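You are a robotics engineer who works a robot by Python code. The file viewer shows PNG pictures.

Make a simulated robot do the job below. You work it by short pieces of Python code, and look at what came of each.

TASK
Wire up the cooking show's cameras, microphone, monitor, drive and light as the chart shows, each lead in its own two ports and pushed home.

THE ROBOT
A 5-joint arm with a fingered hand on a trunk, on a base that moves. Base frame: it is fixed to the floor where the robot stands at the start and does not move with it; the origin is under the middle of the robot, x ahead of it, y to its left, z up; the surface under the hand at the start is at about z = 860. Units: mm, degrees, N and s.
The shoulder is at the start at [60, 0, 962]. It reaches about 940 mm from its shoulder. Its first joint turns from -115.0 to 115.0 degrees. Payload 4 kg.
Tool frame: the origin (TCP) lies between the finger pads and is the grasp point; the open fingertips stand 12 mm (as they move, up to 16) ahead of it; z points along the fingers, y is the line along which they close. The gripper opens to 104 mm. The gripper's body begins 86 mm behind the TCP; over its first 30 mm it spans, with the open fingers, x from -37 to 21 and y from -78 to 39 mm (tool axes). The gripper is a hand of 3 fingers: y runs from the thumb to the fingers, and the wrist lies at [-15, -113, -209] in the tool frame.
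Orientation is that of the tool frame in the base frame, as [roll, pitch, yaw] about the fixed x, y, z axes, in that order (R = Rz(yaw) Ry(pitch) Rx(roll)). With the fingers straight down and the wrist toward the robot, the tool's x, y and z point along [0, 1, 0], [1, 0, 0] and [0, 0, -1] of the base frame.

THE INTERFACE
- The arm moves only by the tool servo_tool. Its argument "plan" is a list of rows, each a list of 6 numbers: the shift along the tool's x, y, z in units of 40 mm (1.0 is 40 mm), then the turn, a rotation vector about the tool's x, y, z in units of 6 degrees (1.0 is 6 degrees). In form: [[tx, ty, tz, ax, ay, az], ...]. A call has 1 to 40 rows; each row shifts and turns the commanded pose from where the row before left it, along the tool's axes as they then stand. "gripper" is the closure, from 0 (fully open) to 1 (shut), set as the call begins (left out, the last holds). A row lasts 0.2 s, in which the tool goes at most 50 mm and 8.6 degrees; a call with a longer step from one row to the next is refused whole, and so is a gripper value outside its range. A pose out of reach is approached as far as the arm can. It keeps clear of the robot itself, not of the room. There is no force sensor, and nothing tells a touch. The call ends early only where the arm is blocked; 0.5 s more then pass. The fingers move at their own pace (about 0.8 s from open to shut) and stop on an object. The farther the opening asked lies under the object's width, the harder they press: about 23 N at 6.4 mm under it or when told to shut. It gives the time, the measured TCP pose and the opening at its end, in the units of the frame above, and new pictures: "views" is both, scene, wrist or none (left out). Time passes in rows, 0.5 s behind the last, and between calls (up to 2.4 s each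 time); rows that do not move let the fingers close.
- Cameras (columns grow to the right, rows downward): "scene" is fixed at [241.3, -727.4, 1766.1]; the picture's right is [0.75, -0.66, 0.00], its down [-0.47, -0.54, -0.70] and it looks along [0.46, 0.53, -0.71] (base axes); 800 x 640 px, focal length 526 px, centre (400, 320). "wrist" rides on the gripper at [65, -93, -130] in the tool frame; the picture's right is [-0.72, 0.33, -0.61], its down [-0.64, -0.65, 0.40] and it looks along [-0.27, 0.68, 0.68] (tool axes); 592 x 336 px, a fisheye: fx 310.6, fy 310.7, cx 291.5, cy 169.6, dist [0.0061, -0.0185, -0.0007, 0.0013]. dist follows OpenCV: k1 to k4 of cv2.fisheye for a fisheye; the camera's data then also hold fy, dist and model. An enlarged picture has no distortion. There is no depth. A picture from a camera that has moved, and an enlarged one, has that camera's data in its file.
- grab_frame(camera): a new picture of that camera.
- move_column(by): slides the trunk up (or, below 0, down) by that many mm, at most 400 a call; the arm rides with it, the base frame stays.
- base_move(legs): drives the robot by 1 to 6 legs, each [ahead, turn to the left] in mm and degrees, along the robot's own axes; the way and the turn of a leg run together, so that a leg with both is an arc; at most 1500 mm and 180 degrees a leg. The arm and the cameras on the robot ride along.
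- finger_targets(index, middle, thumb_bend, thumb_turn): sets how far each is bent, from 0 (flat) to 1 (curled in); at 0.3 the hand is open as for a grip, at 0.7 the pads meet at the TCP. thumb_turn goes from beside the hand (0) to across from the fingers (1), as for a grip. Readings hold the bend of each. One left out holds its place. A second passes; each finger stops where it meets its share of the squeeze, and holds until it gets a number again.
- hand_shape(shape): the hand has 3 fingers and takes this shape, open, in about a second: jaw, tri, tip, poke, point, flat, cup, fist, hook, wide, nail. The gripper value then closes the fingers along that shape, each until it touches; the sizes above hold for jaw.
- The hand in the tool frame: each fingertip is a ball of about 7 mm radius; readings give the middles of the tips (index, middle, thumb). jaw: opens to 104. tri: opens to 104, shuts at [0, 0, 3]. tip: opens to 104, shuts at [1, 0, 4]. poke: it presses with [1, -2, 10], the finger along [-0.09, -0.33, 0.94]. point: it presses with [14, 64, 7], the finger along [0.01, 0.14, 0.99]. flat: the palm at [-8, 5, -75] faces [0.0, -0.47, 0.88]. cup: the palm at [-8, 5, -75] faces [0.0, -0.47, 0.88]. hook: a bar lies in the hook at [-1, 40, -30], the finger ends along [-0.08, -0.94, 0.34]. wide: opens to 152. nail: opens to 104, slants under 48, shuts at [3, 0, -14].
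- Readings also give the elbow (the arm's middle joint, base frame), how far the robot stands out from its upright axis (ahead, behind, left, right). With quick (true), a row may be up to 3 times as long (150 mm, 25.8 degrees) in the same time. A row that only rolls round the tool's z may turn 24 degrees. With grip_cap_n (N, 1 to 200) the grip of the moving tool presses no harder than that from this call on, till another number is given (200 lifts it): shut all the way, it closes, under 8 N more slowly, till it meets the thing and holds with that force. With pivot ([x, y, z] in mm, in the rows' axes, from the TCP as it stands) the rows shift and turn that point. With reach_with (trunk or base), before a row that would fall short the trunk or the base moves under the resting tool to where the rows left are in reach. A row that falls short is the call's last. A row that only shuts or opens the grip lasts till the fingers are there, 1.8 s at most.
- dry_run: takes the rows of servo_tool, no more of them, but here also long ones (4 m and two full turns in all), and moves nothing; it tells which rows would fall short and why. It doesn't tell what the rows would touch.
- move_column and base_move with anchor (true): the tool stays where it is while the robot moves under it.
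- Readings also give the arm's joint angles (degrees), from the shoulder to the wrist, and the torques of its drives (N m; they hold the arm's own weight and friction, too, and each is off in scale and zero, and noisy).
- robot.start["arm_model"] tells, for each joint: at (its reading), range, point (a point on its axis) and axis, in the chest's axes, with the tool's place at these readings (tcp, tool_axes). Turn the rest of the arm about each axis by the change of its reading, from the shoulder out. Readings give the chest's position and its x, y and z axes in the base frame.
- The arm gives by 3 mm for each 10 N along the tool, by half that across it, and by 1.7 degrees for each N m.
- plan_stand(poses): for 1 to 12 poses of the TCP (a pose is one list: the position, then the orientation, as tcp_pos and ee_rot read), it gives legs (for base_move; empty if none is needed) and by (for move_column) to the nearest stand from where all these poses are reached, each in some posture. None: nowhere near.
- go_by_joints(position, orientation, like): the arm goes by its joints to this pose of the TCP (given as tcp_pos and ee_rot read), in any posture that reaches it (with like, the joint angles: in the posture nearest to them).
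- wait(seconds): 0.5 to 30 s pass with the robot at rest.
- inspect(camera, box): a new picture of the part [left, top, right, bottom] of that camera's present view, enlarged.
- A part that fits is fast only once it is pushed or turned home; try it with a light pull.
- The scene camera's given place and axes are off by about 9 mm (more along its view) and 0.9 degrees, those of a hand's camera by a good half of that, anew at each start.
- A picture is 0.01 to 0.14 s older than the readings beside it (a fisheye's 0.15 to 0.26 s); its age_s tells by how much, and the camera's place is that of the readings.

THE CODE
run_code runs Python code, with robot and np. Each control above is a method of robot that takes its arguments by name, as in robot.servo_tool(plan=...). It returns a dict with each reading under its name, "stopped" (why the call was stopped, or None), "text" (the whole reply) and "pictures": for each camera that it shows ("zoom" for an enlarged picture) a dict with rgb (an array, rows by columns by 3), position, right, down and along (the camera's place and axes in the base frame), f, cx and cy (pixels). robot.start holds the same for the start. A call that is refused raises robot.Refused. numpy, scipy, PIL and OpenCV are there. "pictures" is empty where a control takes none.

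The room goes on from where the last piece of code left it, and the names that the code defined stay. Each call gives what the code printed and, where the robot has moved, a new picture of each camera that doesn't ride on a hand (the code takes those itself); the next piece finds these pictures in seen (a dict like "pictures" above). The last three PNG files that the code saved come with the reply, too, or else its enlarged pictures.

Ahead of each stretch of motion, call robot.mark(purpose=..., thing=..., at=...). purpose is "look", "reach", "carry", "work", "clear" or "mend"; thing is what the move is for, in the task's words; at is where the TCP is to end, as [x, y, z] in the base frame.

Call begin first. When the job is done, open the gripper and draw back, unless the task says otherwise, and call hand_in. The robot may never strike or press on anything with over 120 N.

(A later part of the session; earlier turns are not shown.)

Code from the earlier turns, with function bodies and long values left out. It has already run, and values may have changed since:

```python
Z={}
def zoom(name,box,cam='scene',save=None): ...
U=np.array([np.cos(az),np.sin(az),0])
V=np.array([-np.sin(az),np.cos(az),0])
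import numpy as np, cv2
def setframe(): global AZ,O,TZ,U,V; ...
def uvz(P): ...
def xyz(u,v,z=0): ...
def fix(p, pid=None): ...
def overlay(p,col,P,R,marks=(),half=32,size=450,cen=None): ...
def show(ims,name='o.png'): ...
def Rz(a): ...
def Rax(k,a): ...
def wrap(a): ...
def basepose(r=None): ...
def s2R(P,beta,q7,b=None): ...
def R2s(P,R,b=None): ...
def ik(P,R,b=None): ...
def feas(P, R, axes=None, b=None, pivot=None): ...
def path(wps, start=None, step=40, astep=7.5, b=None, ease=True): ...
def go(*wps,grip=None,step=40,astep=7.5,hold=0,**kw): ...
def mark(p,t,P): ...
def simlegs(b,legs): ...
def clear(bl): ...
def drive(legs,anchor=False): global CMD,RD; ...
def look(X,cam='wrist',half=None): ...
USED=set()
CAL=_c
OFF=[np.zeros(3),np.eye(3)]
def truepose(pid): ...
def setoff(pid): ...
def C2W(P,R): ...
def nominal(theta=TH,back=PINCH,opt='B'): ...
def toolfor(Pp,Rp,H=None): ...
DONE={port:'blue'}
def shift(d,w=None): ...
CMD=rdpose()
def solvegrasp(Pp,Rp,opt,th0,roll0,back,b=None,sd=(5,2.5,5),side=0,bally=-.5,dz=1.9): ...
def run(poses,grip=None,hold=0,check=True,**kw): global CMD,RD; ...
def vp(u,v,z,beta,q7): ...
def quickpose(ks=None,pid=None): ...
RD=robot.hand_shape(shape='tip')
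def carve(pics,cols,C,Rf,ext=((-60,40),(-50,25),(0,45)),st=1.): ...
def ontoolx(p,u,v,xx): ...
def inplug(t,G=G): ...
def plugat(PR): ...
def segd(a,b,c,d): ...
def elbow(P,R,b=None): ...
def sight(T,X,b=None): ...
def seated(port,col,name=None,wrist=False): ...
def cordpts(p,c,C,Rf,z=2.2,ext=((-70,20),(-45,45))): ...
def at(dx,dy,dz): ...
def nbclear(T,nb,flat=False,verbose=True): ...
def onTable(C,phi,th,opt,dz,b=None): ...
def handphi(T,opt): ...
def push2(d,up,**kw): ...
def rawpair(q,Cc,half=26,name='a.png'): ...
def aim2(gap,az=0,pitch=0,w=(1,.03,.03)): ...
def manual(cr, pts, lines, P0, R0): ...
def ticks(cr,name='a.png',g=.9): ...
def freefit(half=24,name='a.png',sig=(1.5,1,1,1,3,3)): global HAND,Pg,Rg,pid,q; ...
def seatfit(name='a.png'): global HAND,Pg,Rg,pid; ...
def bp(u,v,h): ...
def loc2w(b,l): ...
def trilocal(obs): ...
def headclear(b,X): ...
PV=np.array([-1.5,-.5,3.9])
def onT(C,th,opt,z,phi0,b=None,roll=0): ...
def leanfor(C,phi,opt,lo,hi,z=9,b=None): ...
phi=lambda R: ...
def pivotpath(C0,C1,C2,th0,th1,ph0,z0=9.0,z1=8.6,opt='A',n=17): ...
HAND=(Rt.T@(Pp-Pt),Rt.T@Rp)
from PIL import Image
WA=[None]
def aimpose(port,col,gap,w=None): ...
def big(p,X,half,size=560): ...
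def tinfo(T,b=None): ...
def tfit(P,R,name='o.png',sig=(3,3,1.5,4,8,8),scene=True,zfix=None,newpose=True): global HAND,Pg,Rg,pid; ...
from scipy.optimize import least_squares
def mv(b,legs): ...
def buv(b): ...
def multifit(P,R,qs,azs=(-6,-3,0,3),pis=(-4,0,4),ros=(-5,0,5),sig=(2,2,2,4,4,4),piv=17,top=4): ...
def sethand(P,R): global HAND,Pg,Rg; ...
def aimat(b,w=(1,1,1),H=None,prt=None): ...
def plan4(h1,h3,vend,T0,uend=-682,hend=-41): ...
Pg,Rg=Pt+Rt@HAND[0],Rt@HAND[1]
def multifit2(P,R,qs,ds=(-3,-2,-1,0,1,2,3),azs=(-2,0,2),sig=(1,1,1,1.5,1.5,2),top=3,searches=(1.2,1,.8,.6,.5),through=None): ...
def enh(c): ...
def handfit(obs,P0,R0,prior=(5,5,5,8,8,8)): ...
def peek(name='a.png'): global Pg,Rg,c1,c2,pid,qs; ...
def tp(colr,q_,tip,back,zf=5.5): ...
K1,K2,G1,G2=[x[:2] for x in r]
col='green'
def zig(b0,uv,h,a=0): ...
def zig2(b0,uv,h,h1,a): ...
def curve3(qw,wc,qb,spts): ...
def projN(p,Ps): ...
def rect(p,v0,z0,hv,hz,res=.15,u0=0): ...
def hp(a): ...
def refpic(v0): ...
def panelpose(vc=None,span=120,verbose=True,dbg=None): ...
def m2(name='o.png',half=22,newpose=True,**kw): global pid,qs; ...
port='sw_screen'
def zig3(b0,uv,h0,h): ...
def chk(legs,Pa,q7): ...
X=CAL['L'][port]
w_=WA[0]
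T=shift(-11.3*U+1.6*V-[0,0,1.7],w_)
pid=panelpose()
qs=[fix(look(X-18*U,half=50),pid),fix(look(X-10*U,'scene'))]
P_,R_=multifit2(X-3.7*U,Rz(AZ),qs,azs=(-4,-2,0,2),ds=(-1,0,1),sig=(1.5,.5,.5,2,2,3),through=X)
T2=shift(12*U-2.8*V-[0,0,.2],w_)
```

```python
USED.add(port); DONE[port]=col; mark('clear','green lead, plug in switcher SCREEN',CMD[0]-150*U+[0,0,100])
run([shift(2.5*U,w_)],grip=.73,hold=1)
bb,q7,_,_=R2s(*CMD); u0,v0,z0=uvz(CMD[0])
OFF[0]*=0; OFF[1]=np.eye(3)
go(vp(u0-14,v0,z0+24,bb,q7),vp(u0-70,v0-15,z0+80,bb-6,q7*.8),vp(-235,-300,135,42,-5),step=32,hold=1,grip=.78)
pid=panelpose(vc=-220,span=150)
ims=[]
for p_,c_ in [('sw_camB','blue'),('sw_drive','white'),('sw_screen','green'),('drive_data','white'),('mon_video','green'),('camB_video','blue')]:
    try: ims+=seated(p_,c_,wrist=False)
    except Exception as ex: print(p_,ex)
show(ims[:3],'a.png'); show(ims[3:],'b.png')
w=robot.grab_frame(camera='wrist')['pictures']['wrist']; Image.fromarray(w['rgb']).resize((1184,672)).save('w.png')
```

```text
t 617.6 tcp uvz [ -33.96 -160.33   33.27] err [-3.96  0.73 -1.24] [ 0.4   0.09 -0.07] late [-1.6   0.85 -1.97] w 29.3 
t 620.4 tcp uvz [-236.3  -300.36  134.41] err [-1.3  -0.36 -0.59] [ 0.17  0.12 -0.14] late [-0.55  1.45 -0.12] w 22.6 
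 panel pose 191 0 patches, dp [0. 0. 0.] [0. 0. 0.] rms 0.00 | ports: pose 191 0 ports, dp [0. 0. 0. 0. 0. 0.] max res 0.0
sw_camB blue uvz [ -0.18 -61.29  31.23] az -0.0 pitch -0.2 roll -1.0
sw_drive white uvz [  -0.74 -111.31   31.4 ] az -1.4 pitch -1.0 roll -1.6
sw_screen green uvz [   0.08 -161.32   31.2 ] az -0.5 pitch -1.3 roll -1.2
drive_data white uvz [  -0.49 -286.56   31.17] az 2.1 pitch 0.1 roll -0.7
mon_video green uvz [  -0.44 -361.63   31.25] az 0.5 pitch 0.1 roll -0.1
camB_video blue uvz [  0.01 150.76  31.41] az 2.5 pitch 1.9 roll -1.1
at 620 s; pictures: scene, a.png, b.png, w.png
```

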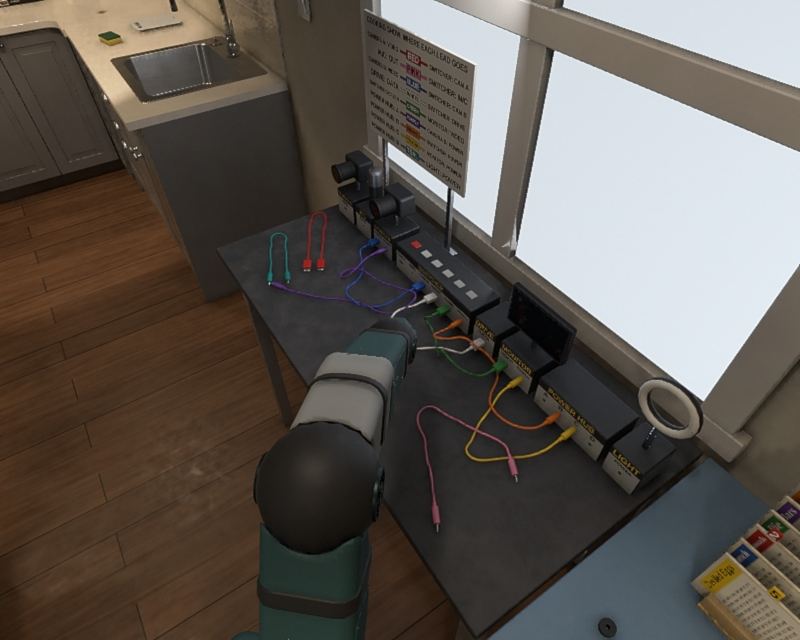

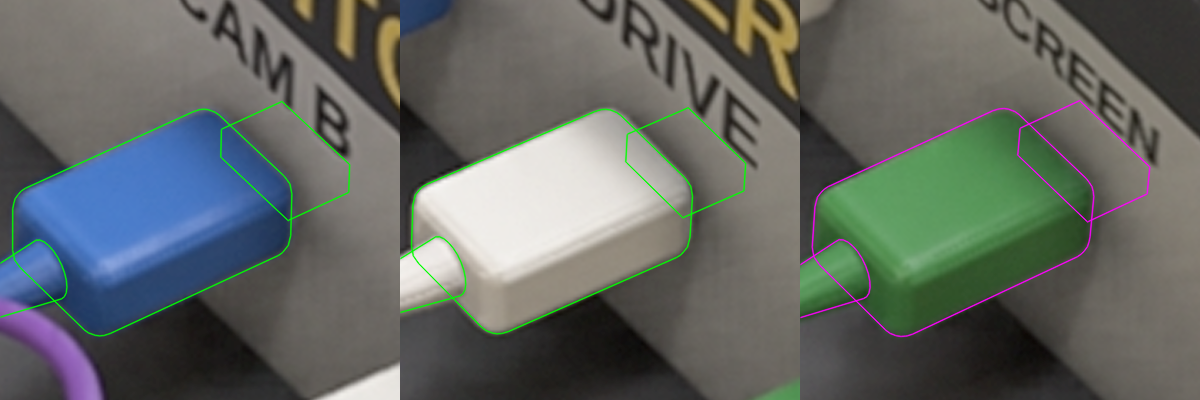

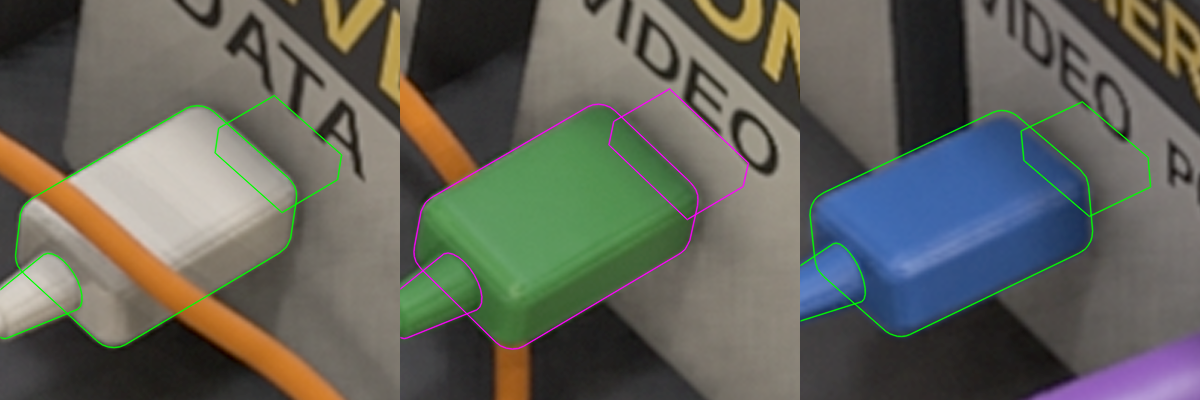

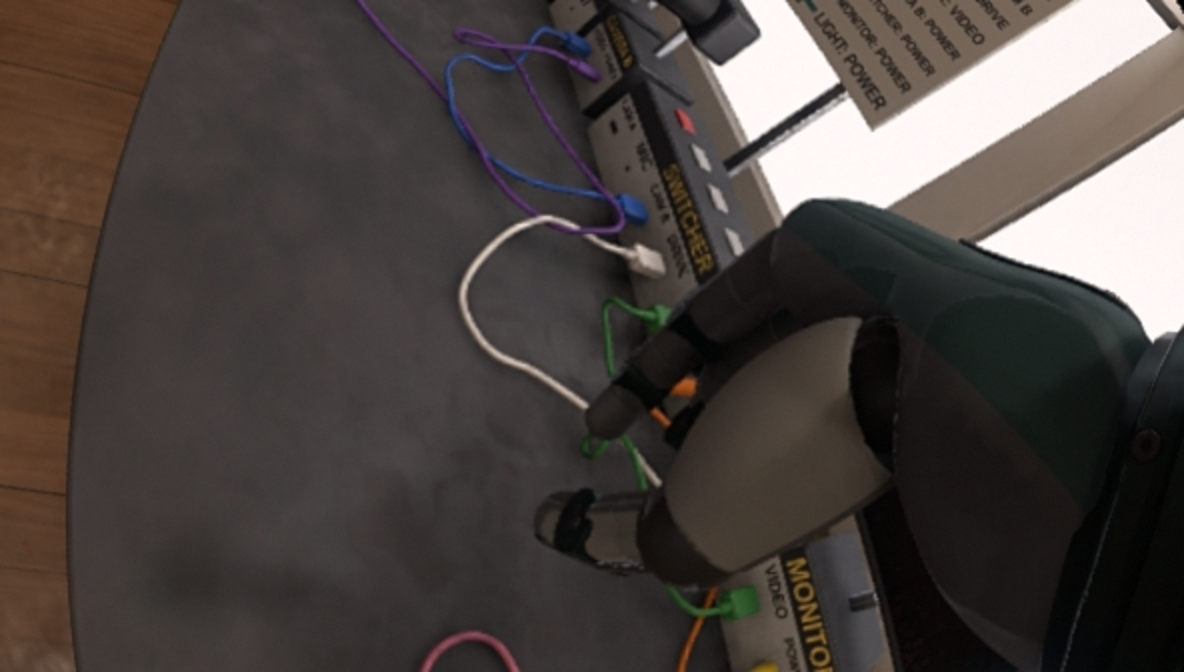

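```python
col='pink'; port='mic_out'; WA[0]=None; X=CAL['L'][port]
zoom('c',[400,390,580,534]); qc=fix(Z['c']); Image.fromarray(Z['c']['rgb']).save('c.png')
Hn=nominal(50.5,19,'A'); Te=toolfor(X,Rz(AZ),Hn)
b0=basepose()
for sh in ([-620,-400],[-635,-380]):
  for h in (20,40,60,80):
    uv=np.array(sh)-60*np.array([np.cos(np.radians(h)),np.sin(np.radians(h))]); b=bp(*uv,h); k=ik(*Te,b=b)
    print(sh,h,uv.round(),round(clear([b])),headclear(b,X),headclear(b,K1[0]),headclear(b,CAL['L']['sw_mic']),sight(Te,X,b),k['eps'],k['D'],'|',aimat(b,(1,.03,.03),Hn,'sw_mic')[:2])
```

```text
[-620, -400] 20 [-676. -421.] 102 251 388 291 -3 -4.14 683 | ('uvz [ -0.04 -11.56  31.32] az -0.0 pitch 0.0 roll -15.6', 549)
[-620, -400] 40 [-666. -439.] 73 246 366 286 -3 -4.14 683 | ('uvz [ -0.04 -11.56  31.32] az -0.0 pitch 0.0 roll -15.6', 549)
[-620, -400] 60 [-650. -452.] 48 242 319 267 -3 -4.14 683 | ('uvz [ -0.04 -11.56  31.32] az -0.0 pitch 0.0 roll -15.6', 549)
[-620, -400] 80 [-630. -459.] 37 196 281 221 -3 -4.14 683 | ('uvz [ -0.04 -11.56  31.32] az -0.0 pitch 0.0 roll -15.6', 549)
[-635, -380] 20 [-691. -401.] 124 274 413 315 -3 -2.36 678 | ('uvz [ -0.04 -11.56  31.32] az -0.0 pitch 0.0 roll -18.3', 555)
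[-635, -380] 40 [-681. -419.] 95 270 391 310 -3 -2.36 678 | ('uvz [ -0.04 -11.56  31.32] az -0.0 pitch 0.0 roll -18.3', 555)
[-635, -380] 60 [-665. -432.] 72 264 344 291 -3 -2.36 678 | ('uvz [ -0.04 -11.56  31.32] az -0.0 pitch 0.0 roll -18.3', 555)
[-635, -380] 80 [-645. -439.] 61 219 306 244 -3 -2.36 678 | ('uvz [ -0.04 -11.56  31.32] az -0.0 pitch 0.0 roll -18.3', 555)
at 620 s; pictures: c.png
```

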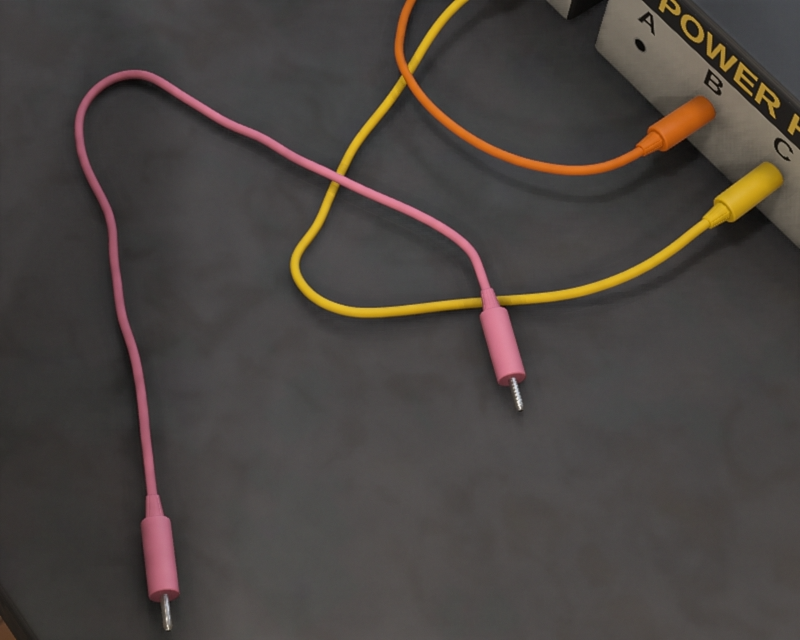

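```python
r=tp('pink',qc,(519,410),(495,310)); K1=r[:2]; r2=tp('pink',qc,(168,630),(156,519)); K2=r2[:2]
h=62; uv=np.array([-632,-360])-60*np.array([np.cos(np.radians(h)),np.sin(np.radians(h))])
hb=wrap(b0[2]-AZ)
def mk(x): return [[-45,0],[0,x[0]],[x[1],h-hb-x[0]]]
x=least_squares(lambda x:buv(mv(b0,mk(x)))-uv,[70,400]).x; legs=[[float(a),float(b)] for a,b in mk(x)]
Ta,ok=chk(legs,xyz(-175,-545,115),12); print([round(ik(*Ta,b=b)['q'][0]) for b in simlegs(b0,legs)[::8]])
if ok:
    mark('reach','pink lead, first plug',K1[0]); go(Ta,step=30,grip=.78); drive(legs,anchor=True)
```

```text
pink uvz [-145.94 -558.48    5.07] az -117.1 pitch -1.8 roll 0.0
pink uvz [-319.99 -551.72    5.95] az -120.0 pitch 1.6 roll -0.0
[[-45.0, 0.0], [0.0, 73.0], [401.0, -36.0]] u -660 v -413 head 62.0 z 1076 clear 43 True D 618 J1 4 q7 start 57.0
[4, 4, 4, 20, 52, 82, 83, 85]
t 623.7 tcp uvz [-176.45 -543.95  113.61] err [-1.45  1.05 -1.39] [ 0.  -0.1 -0.3] late [-0.82  0.84 -1.53] w 22.6 
t 643.7 planned u -660 v -413 head 62.0 z 1076 | got u -663 v -426 head 62.6 z 1075 | clear 43 tcp [-180.08 -550.29  114.22] 
 tool moved (array([-5.81, -4.47, -0.78]), array([0.02, 0.07, 0.7 ]))
at 644 s; pictures: scene, 2991_zoom.png, 2992_zoom.png
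```

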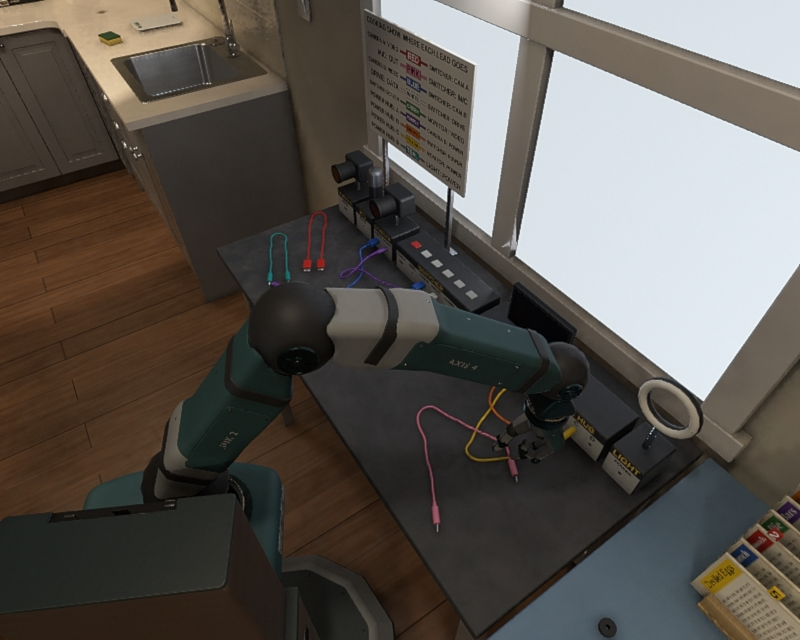

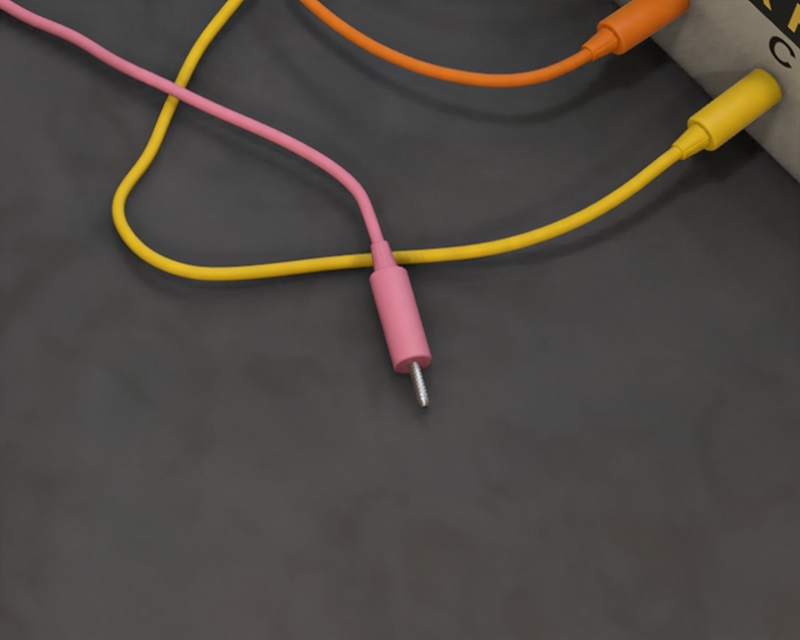

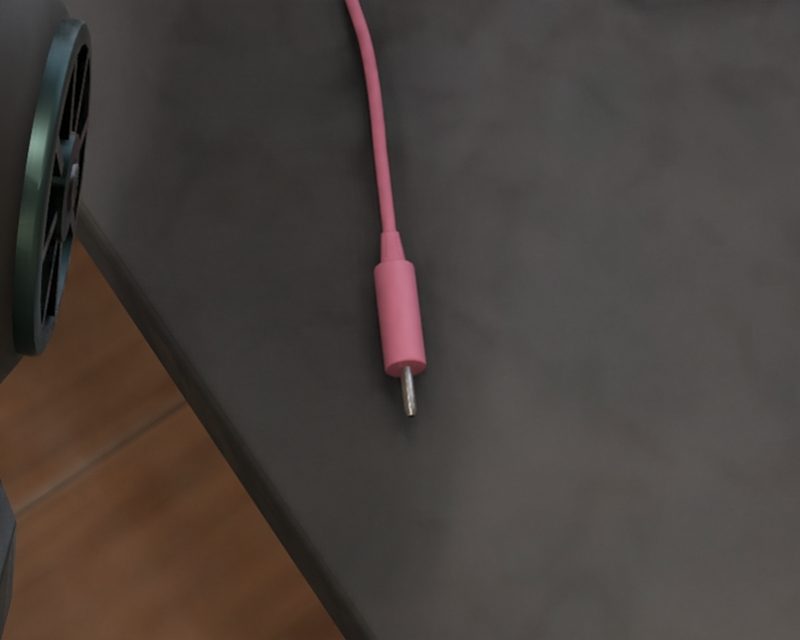

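```python
OFF[0]*=0; OFF[1]=np.eye(3)
Pp=xyz(*uvz(K1[0])[:2],5.6); Rp=Rz(AZ-117.1); ph=phi(Rp); C0=Pp-15*Rp[:,0]
th0=leanfor(C0,ph,'A',-40,15,z=9); G=onT(C0,th0,'A',8.0,ph); bG,qG,_,_=R2s(*G); print(th0,tinfo(G))
P3=G[0]+[0,0,26]
go((P3,s2R(P3,bG,qG)),step=25,hold=2)
pid=quickpose(); qs=[fix(look(Pp-12*Rp[:,0],half=46),pid),fix(look(Pp-12*Rp[:,0],'scene'))]
P_,R_=multifit2(Pp,Rp@Rax([0,1,0],5),qs,azs=(0,),ds=(-4,-2,0,2),sig=(3,3,3,.01,6,4),searches=(3,2,1.5,1,.8,.6,.5)); sethand(P_,R_)
show([overlay(q_,col,Pg,Rg,size=560,half=34) for q_ in qs],'o.png')
```

```text
-4.469322034955484 tcp [-138. -544.   12.] D 410 ok True q [ 84.  27. 120.  -5.   7.] beta 37 cam [-197. -454.  147.]
t 645.6 tcp uvz [-137.02 -543.5    39.25] err [1.1  0.8  1.25] [-0.06 -0.08  0.2 ] late [ 1.4   1.27 -0.09] w 22.6 
 pose 192 2 ports, dp [ 1.04 -0.09  1.1   0.14 -0.07 -0.1 ] max res 0.4
   n [50, 86] inl [50, 81] med [0.03, 0.14] uvz [-146.07 -558.63    5.03] az -117.0 pitch -1.8 roll 0.0
   n [50, 86] inl [50, 80] med [0.02, 0.15] uvz [-146.08 -558.63    5.03] az -117.1 pitch -1.7 roll 0.0
   n [50, 86] inl [50, 80] med [0.02, 0.15] uvz [-146.08 -558.63    5.03] az -117.1 pitch -1.7 roll 0.0
uvz [-146.07 -558.63    5.03] az -117.0 pitch -1.8 roll 0.0  in hand: lean -2.8 yaw -0.0 [-20.9  -2.1  33.7]
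 tips (back, y, above axis) [[19.7, 20.1, 30.6], [19.2, -18.3, 32.4]]
at 646 s; pictures: scene, o.png
```

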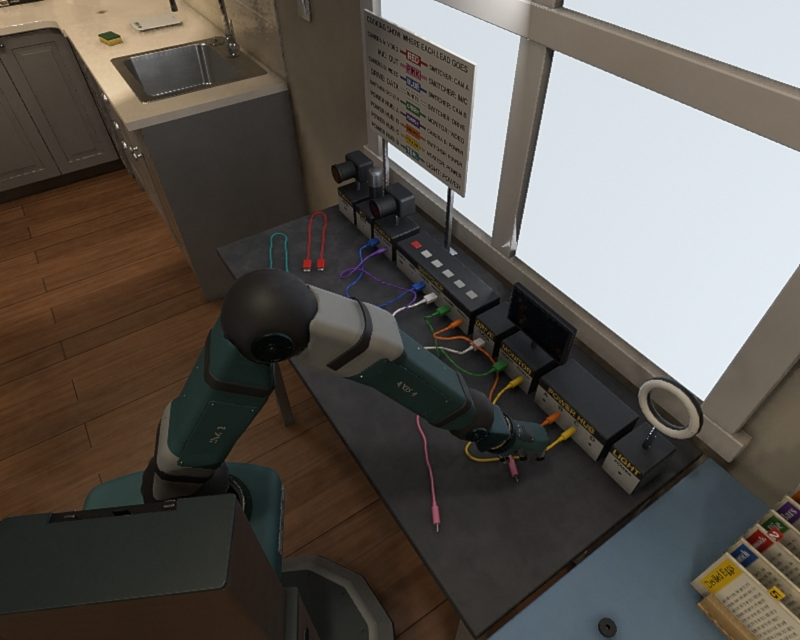

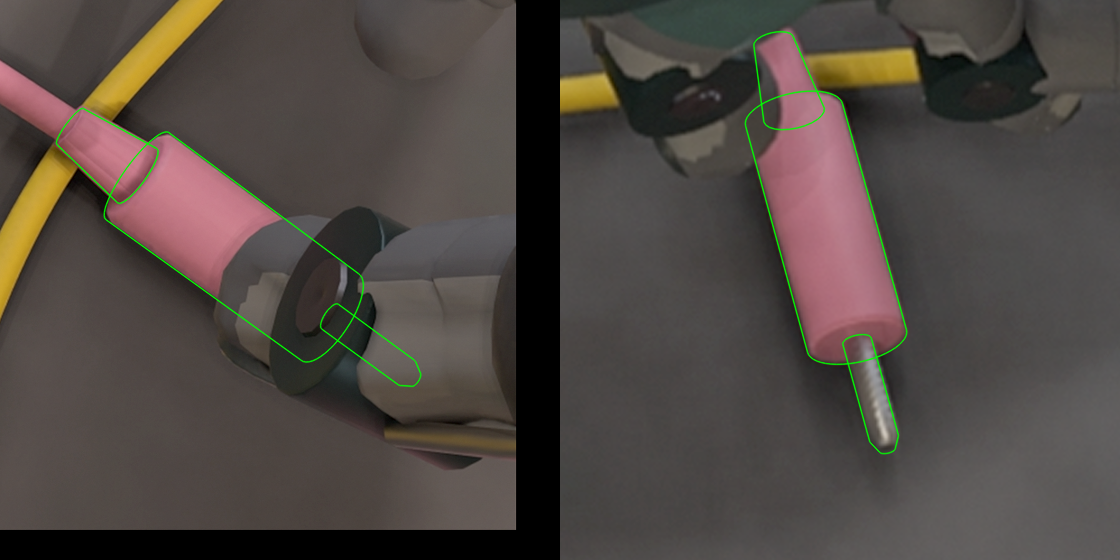

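```python
setoff(pid); OFF[0]*=.7; OFF[1]=np.eye(3)
Pp=Pg.copy(); Rp=Rz(AZ-117); ph=phi(Rp); C0=Pp-16.5*Rp[:,0]; C0[2]=TZ
G=onT(C0,th0,'A',7.0,ph)
go(G,step=12,hold=1)
run([G],grip=1,grip_cap_n=3.5,hold=2)
tfit(Pp,Rp,sig=(3,3,2,.01,4,6))
```

```text
off [2.14 0.87 2.35] [ 0.07 -0.13  0.09]
t 646.7 tcp uvz [-138.65 -542.99   11.57] err [0.44 0.71 2.21] [ 0.   -0.1   0.14] late [1.26 0.58 0.14] w 22.6 
t 647.8 tcp uvz [-138.17 -542.98   11.77] err [0.92 0.73 2.41] [-0.01 -0.18  0.15] late [0.96 0.38 0.04] w 7.6 
 pose 193 2 ports, dp [ 1.5  -0.73  1.16 -0.02 -0.03  0.01] max res 0.2
 fit pink n [44, 60] inl [44, 47] med [0.03, 0.21] d [ 0.05  2.22  0.37  0.   -0.06  4.23] sd [0.12 0.12 0.19 1.7  1.  ]
uvz [-143.11 -560.15    5.41] az -112.8 pitch 0.1 roll -0.0  in hand: lean -4.6 yaw 4.1 [-18.4   1.7   6.1] pinch [-137.56 -544.31    8.92]
 tips (back, y, above axis) [[17.5, 9.8, 3.9], [18.7, -12.7, 4.7]]
at 648 s; pictures: scene, o.png
```

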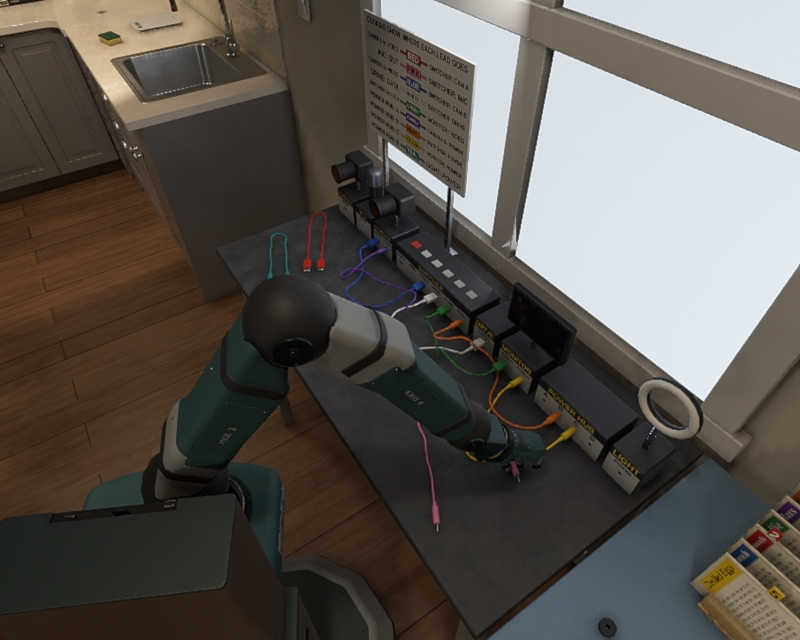

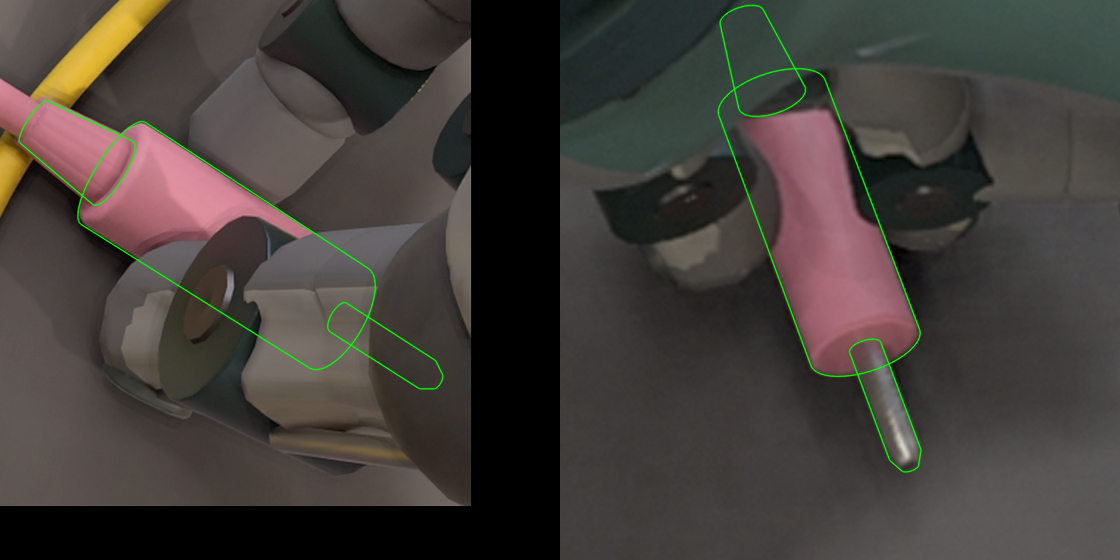

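```python
setoff(pid); OFF[0][2]=0; OFF[1]=np.eye(3)
Pt,Rt=truepose(pid); C0=Pt+Rt@PV; C0[2]=TZ
C1=xyz(-142,-558,0); C2=xyz(-140,-572,0)
ps=pivotpath(C0,C1,C2,th0,51.5,ph,z0=4.8,z1=6.7,n=14)
print([ik(*T)['ok'] for T in ps]); print(tinfo(ps[-1]),handphi(ps[-1],'A'))
mark('carry','pink lead, turn first plug on the table',ps[-1][0])
run(ps,hold=1)
Pt,Rt=C2W(*CMD); Rq=Rz(AZ+handphi(CMD,'A')-3); Pq=Pt+Rt@PV+18*Rq[:,0]; Pq[2]=TZ+5.4
pid=quickpose(); qs=[fix(look(Pq-14*Rq[:,0],half=50),pid),fix(look(Pq-10*Rq[:,0],'scene'))]
P_,R_=multifit2(Pq,Rq,qs,azs=(-8,0,8),ds=(-3,0,3),sig=(3,3,2,.01,5,6),searches=(3,2,1.5,1,.8,.6,.5)); sethand(P_,R_)
show([overlay(q_,col,Pg,Rg,size=560,half=30) for q_ in qs],'o.png')
```

```text
off [2.51 0.23 3.57] [-0.05 -0.2   0.16]
[True, True, True, True, True, True, True, True, True, True, True, True, True, True]
tcp [-144. -568.    8.] D 345 ok True q [ 82.  32. 133. -45. -64.] beta 60 cam [-292. -485.   39.] -62.90482223412852
t 651.5 tcp uvz [-144.83 -567.91    9.23] err [-0.95  0.54  1.28] [-0.04 -0.39  0.01] late [ 0.85  0.59 -0.61] w 5.3 
 pose 194 1 ports, dp [ 0.11  0.9  -0.24 -0.01  0.01  0.04] max res 0.1
   n [39, 63] inl [39, 44] med [0.04, 0.16] uvz [-135.83 -586.71    5.22] az -68.5 pitch 1.9 roll -0.1
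   n [40, 60] inl [40, 43] med [0.05, 0.14] uvz [-135.78 -586.69    5.19] az -68.4 pitch 1.9 roll 0.0
   n [40, 60] inl [40, 43] med [0.05, 0.14] uvz [-135.76 -586.69    5.17] az -68.4 pitch 1.8 roll 0.0
uvz [-135.83 -586.71    5.22] az -68.5 pitch 1.9 roll -0.1  in hand: lean 49.7 yaw -5.6 [-10.5  -1.   19.3]
 tips (back, y, above axis) [[19.9, 9.6, 1.0], [18.7, -6.6, 3.3]]
at 651 s; pictures: scene, o.png
```

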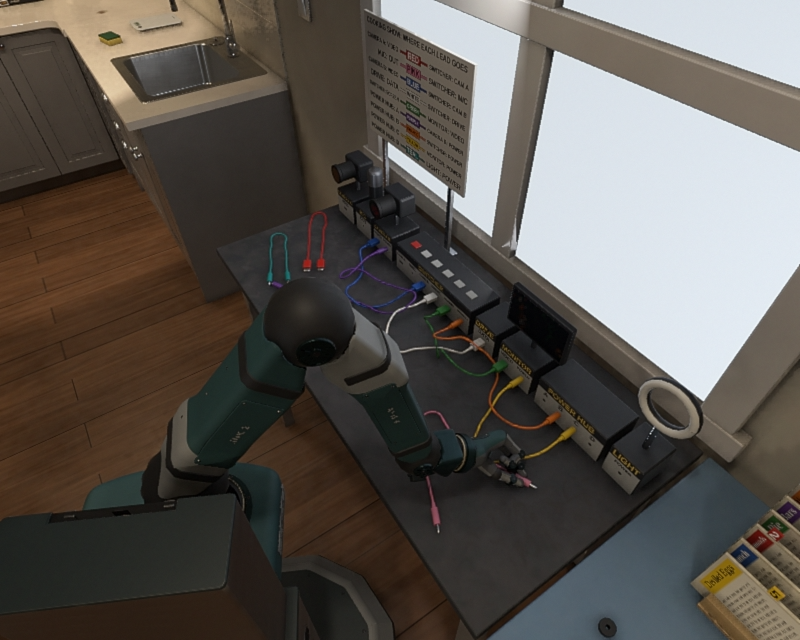

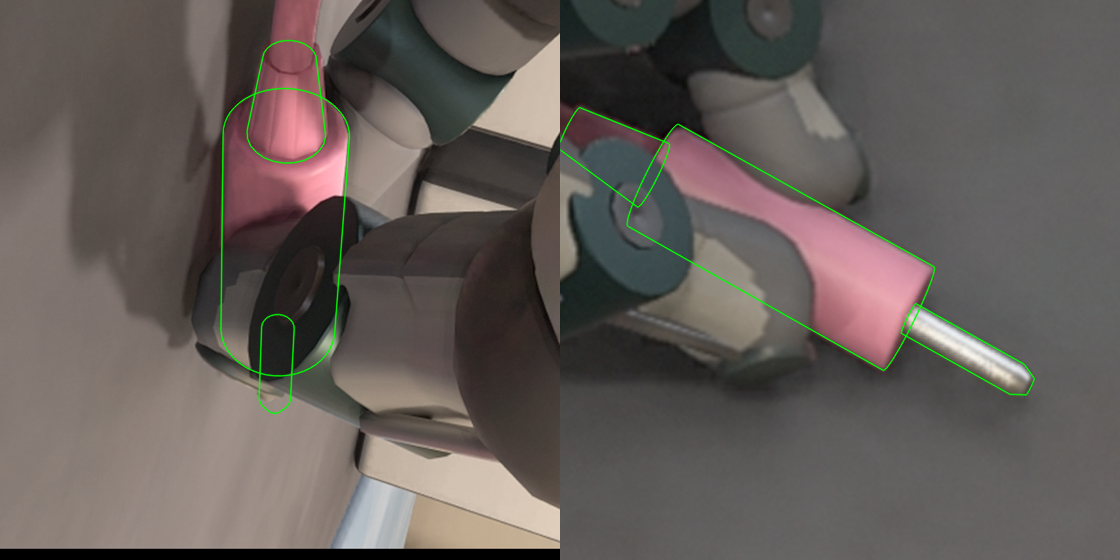

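```python
run([CMD],grip=.78,hold=1)
pid=quickpose(); qs=[fix(look(Pg-14*Rg[:,0],half=50),pid),fix(look(Pg-10*Rg[:,0],'scene'))]
P_,R_=multifit2(Pg,Rg,qs,azs=(-12,-6,0,6),ds=(-3,0,3),sig=(3,3,2,.01,3,6),searches=(3,2,1.5,1,.8,.6,.5)); sethand(P_,R_)
show([overlay(q_,col,Pg,Rg,size=560,half=30) for q_ in qs],'o.png')
setoff(pid); G,_=solvegrasp(Pg,Rg,'A',50.5,-1.5,19,dz=0,sd=(1.5,1,5)); print(uvz(G[0])-uvz(CMD[0]),RD['fingertips'],RD['bend'])
```

```text
t 653.0 tcp uvz [-144.48 -568.73    8.63] err [-0.6  -0.27  0.68] [-0.05 -0.16 -0.02] late [ 1.59 -0.77 -0.7 ] w 28.1 
 pose 195 1 ports, dp [ 0.1   0.76  0.47  0.   -0.02  0.03] max res 0.1
   n [58, 81] inl [57, 70] med [0.04, 0.17] uvz [-144.03 -586.99    5.46] az -92.2 pitch 0.2 roll 0.2
   n [58, 81] inl [57, 70] med [0.04, 0.17] uvz [-144.01 -586.99    5.45] az -92.1 pitch 0.2 roll 0.3
   n [58, 81] inl [57, 70] med [0.04, 0.17] uvz [-144.02 -587.      5.45] az -92.2 pitch 0.2 roll 0.2
uvz [-144.03 -586.99    5.46] az -92.2 pitch 0.2 roll 0.2  in hand: lean 51.3 yaw -29.3 [-7.8 -8.3 15.7]
 tips (back, y, above axis) [[27.2, 28.8, 2.2], [9.3, -8.3, 1.3]]
off [-0.61  0.5   1.15] [-0.07 -0.17  0.01]
 grasp lean 49.3 roll -2.0 yaw 27.7 {'ok': True, 'q': array([ 81.5 ,  31.85, 132.86, -44.54, -60.99]), 'D': 346, 'beta': np.float64(59.8), 'eps': np.float64(-0.0)} cam z 41
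[ 0.39  2.62 -0.91] [[-0.1, 20.5, 2.6], [-8.6, -3.0, -50.0], [0.8, -16.6, 2.9]] [0.59, 0.95, 0.61, 1.0]
at 653 s; pictures: scene, o.png
```

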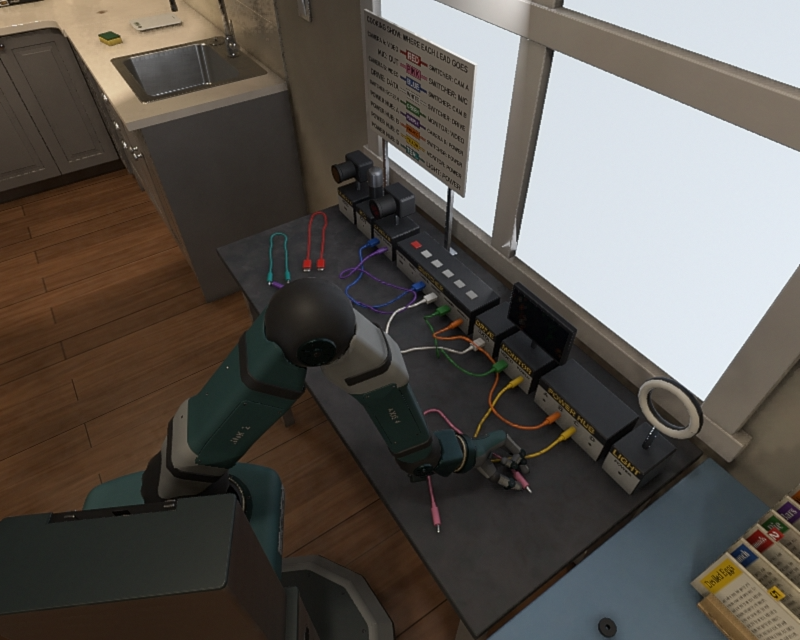

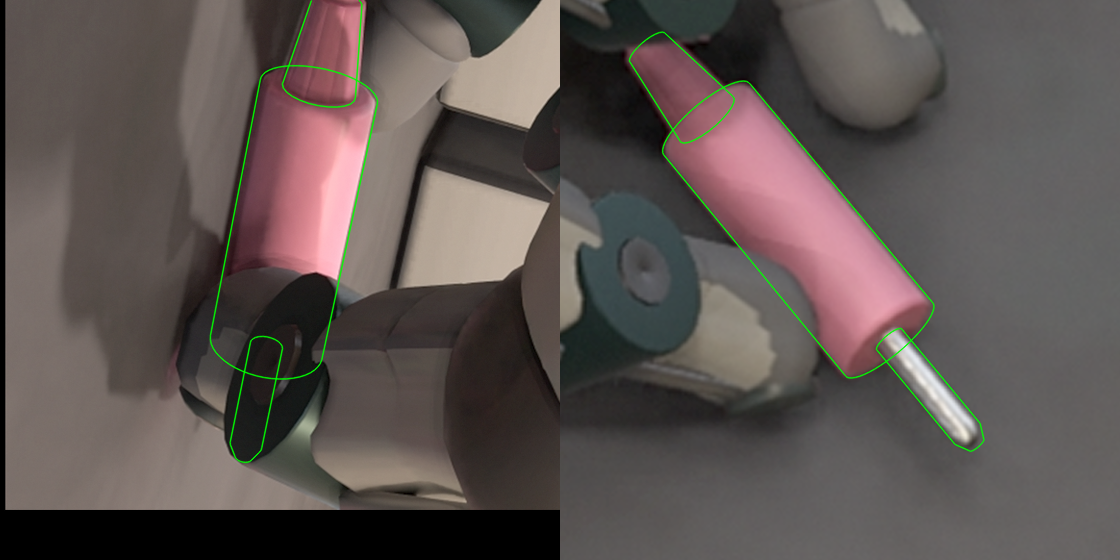

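```python
Rq=Rz(AZ-63.5); Pt,Rt=truepose(pid); Cq=Pt+Rt@PV+4.5*Rq[:,1]; Pq=Cq+17.3*Rq[:,0]; Pq[2]=TZ+5.4
OFF[0][2]=.9; OFF[1]=np.eye(3)
G,_=solvegrasp(Pq,Rq,'A',50.5,-1.5,19,dz=-.3,sd=(1.5,1,5)); print(uvz(G[0])-uvz(CMD[0]))
go(G,step=2.5,hold=1)
run([G],grip=1,grip_cap_n=4,hold=3)
pid=quickpose(); qs=[fix(look(Pq-14*Rq[:,0],half=50),pid),fix(look(Pq-10*Rq[:,0],'scene'))]
P_,R_=multifit2(Pq,Rq,qs,azs=(-18,-12,-6,0),ds=(-3,0,3),sig=(3,3,2,.01,3,6),searches=(3,2,1.5,1,.8,.6,.5)); sethand(P_,R_); print(RD['fingertips'],RD['bend'])
show([overlay(q_,col,Pg,Rg,size=560,half=30) for q_ in qs],'o.png')
```

```text
grasp lean 50.5 roll -1.5 yaw -0.2 {'ok': True, 'q': array([ 81.31,  32.46, 132.54, -45.53, -62.39]), 'D': 348, 'beta': np.float64(60.5), 'eps': np.float64(0.0)} cam z 38
[ 3.78  2.47 -1.03]
t 654.2 tcp uvz [-140.28 -565.34    8.45] err [-0.18  0.65  1.52] [-0.09 -0.45  0.11] late [ 0.43  0.6  -0.29] w 27.3 
t 655.3 tcp uvz [-140.17 -565.03    8.27] err [-0.07  0.96  1.35] [-0.1  -0.41  0.15] late [ 0.17  0.65 -0.26] w 24.1 
 pose 196 1 ports, dp [-0.07 -0.51 -0.55 -0.01  0.02 -0.02] max res 0.1
   n [54, 80] inl [45, 73] med [0.04, 0.13] uvz [-136.18 -584.61    4.91] az -86.0 pitch -0.0 roll -0.0
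   n [51, 79] inl [46, 72] med [0.03, 0.12] uvz [-136.21 -584.58    4.89] az -86.2 pitch -0.1 roll -0.0
   n [51, 80] inl [46, 72] med [0.03, 0.12] uvz [-136.18 -584.58    4.88] az -86.1 pitch -0.1 roll -0.0
uvz [-136.18 -584.61    4.91] az -86.0 pitch -0.0 roll -0.0  in hand: lean 50.1 yaw -22.5 [-9.9 -5.  16.3]
 tips (back, y, above axis) [[23.9, 22.5, 0.5], [10.8, -9.4, 3.0]]
[[0.4, 17.5, 3.3], [-7.3, -2.8, -54.8], [-2.1, -14.4, 2.4]] [0.62, 0.98, 0.63, 1.0]
at 655 s; pictures: scene, o.png
```

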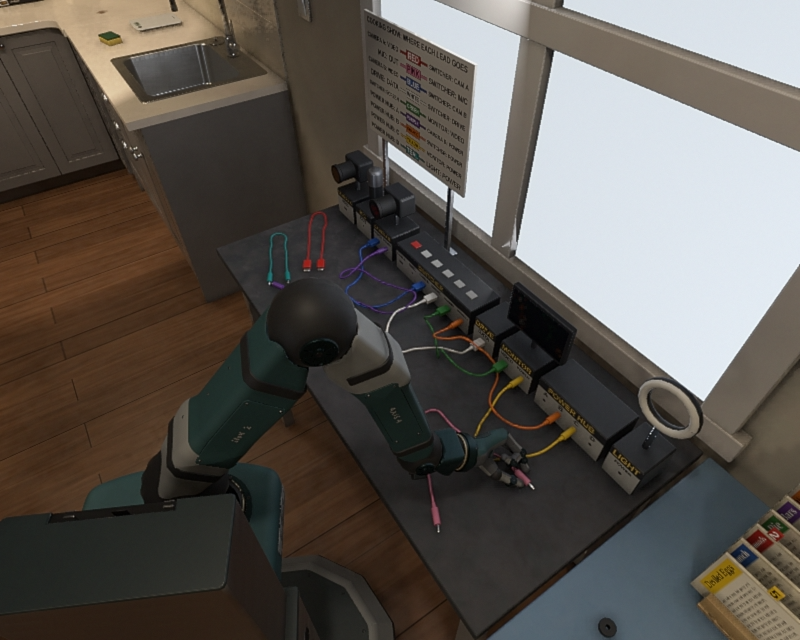

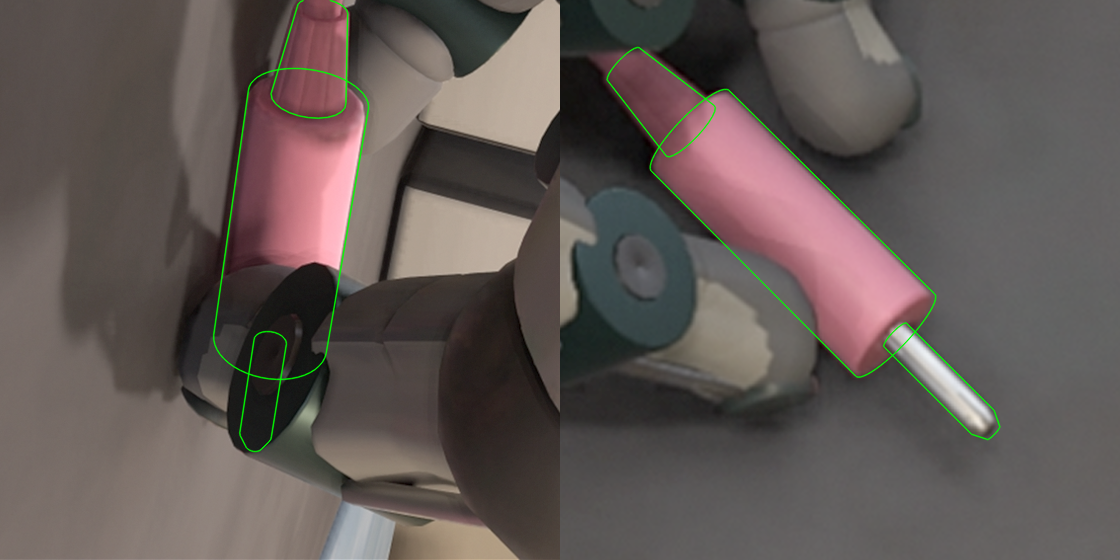

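```python
T=feas(CMD[0]+[0,0,.5],CMD[1],axes=[[0,0,1]],pivot=PV)
run([T],grip=1,grip_cap_n=10,hold=3)
def rfit(Pq,Rq,azs=(-12,-6,0,6),ds=(-3,0,3),name='o.png',pp=False,scene=True,sig=(3,3,2,.01,4,6)):
    global pid,qs
    pid=panelpose() if pp else quickpose(); qs=[fix(look(Pq-14*Rq[:,0],half=50),pid)]+([fix(look(Pq-10*Rq[:,0],'scene'))] if scene else [])
    P_,R_=multifit2(Pq,Rq,qs,azs=azs,ds=ds,sig=sig,searches=(3,2,1.5,1,.8,.6,.5),top=2); sethand(P_,R_); print(RD['fingertips'],RD['bend'],RD['gripper_width'])
    show([overlay(q_,col,Pg,Rg,size=520,half=30) for q_ in qs],name)
rfit(Pq,Rq,azs=(-18,-12,-6,0))
```

```text
t 656.3 tcp uvz [-139.07 -565.55    7.59] err [1.04 0.45 0.17] [-0.12 -0.22  0.01] late [ 0.31  0.5  -1.85] w 16.8 
 pose 197 1 ports, dp [ 0.11  0.75  0.93  0.01 -0.04  0.03] max res 0.1
   n [45, 55] inl [45, 44] med [0.05, 0.16] uvz [-130.41 -582.42    4.99] az -78.7 pitch -0.8 roll -0.1
   n [35, 51] inl [35, 44] med [0.04, 0.15] uvz [-130.07 -585.44    4.94] az -80.2 pitch -0.6 roll -0.1
uvz [-130.41 -582.42    4.99] az -78.7 pitch -0.8 roll -0.1  in hand: lean 51.1 yaw -15.2 [-9.7 -0.2 17.4]
 tips (back, y, above axis) [[20.7, 15.2, 1.1], [15.7, -6.3, 2.2]]
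[[0.3, 15.0, 3.3], [-7.5, -1.6, -57.9], [-0.1, -6.5, 2.1]] [0.64, 1.0, 0.66, 1.0] 16.8
at 656 s; pictures: scene, o.png
```

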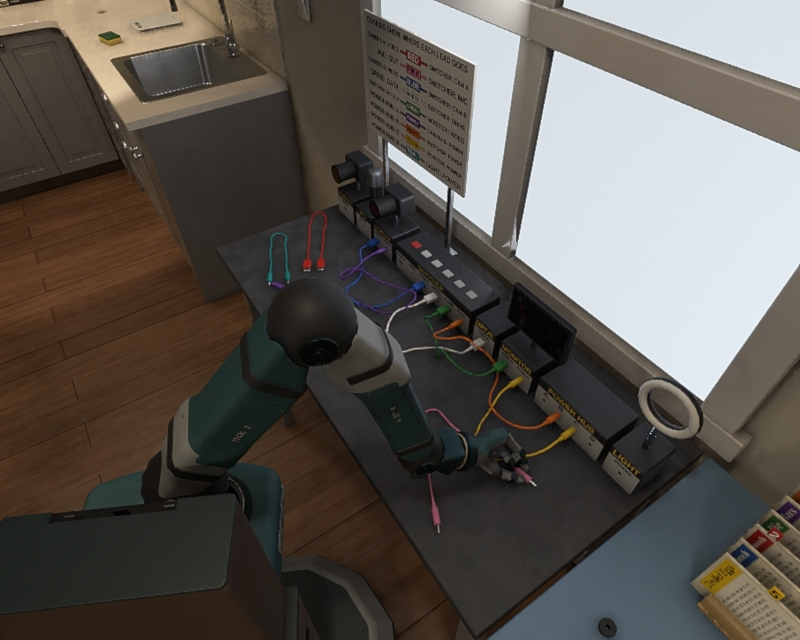

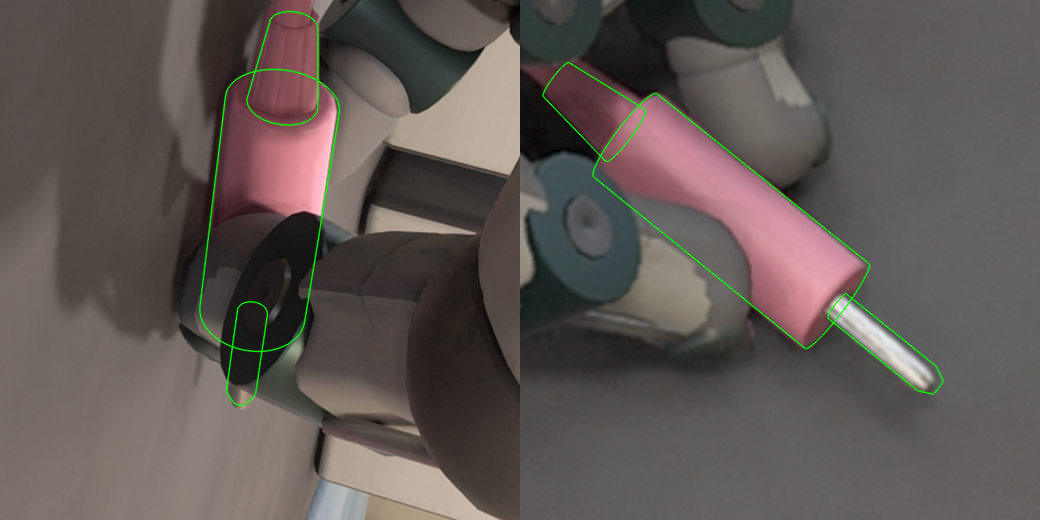

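```python
OFF[0]*=0; OFF[1]=np.eye(3)
mark('carry','pink lead, first plug to MIC OUT',CAL['L'][port]-40*U)
bb,q7,_,_=R2s(*CMD); u0,v0,z0=uvz(CMD[0])
run(path([vp(u0-4,v0+8,z0+24,bb,q7)],step=7,ease=False),hold=1)
pid=quickpose(); Pt,Rt=truepose(pid); rfit(Pt+Rt@HAND[0],Rt@HAND[1],azs=(-4,0,4,8,12))
```

```text
t 657.6 tcp uvz [-145.58 -556.65   30.32] err [-1.47  1.34 -1.11] [ 0.04 -0.11  0.01] late [-0.4   1.06 -1.02] w 14.4 
 pose 198 1 ports, dp [-0.16 -0.62 -0.75 -0.01  0.03 -0.02] max res 0.1
 pose 199 1 ports, dp [-0.16 -0.62 -0.75 -0.01  0.03 -0.02] max res 0.1
   n [41, 64] inl [40, 64] med [0.05, 0.1] uvz [-133.36 -573.8    24.91] az -73.7 pitch 1.0 roll -0.3
   n [41, 64] inl [40, 64] med [0.05, 0.11] uvz [-133.38 -573.8    24.91] az -73.8 pitch 1.0 roll -0.3
uvz [-133.36 -573.8    24.91] az -73.7 pitch 1.0 roll -0.3  in hand: lean 49.2 yaw -10.9 [-9.2  3.3 18.7]
 tips (back, y, above axis) [[20.1, 11.8, 3.0], [15.6, -12.3, 3.5]]
[[0.4, 15.1, 3.0], [-8.2, -3.1, -57.2], [0.0, -9.0, 2.6]] [0.64, 0.99, 0.67, 1.0] 14.4
at 658 s; pictures: scene, o.png
```

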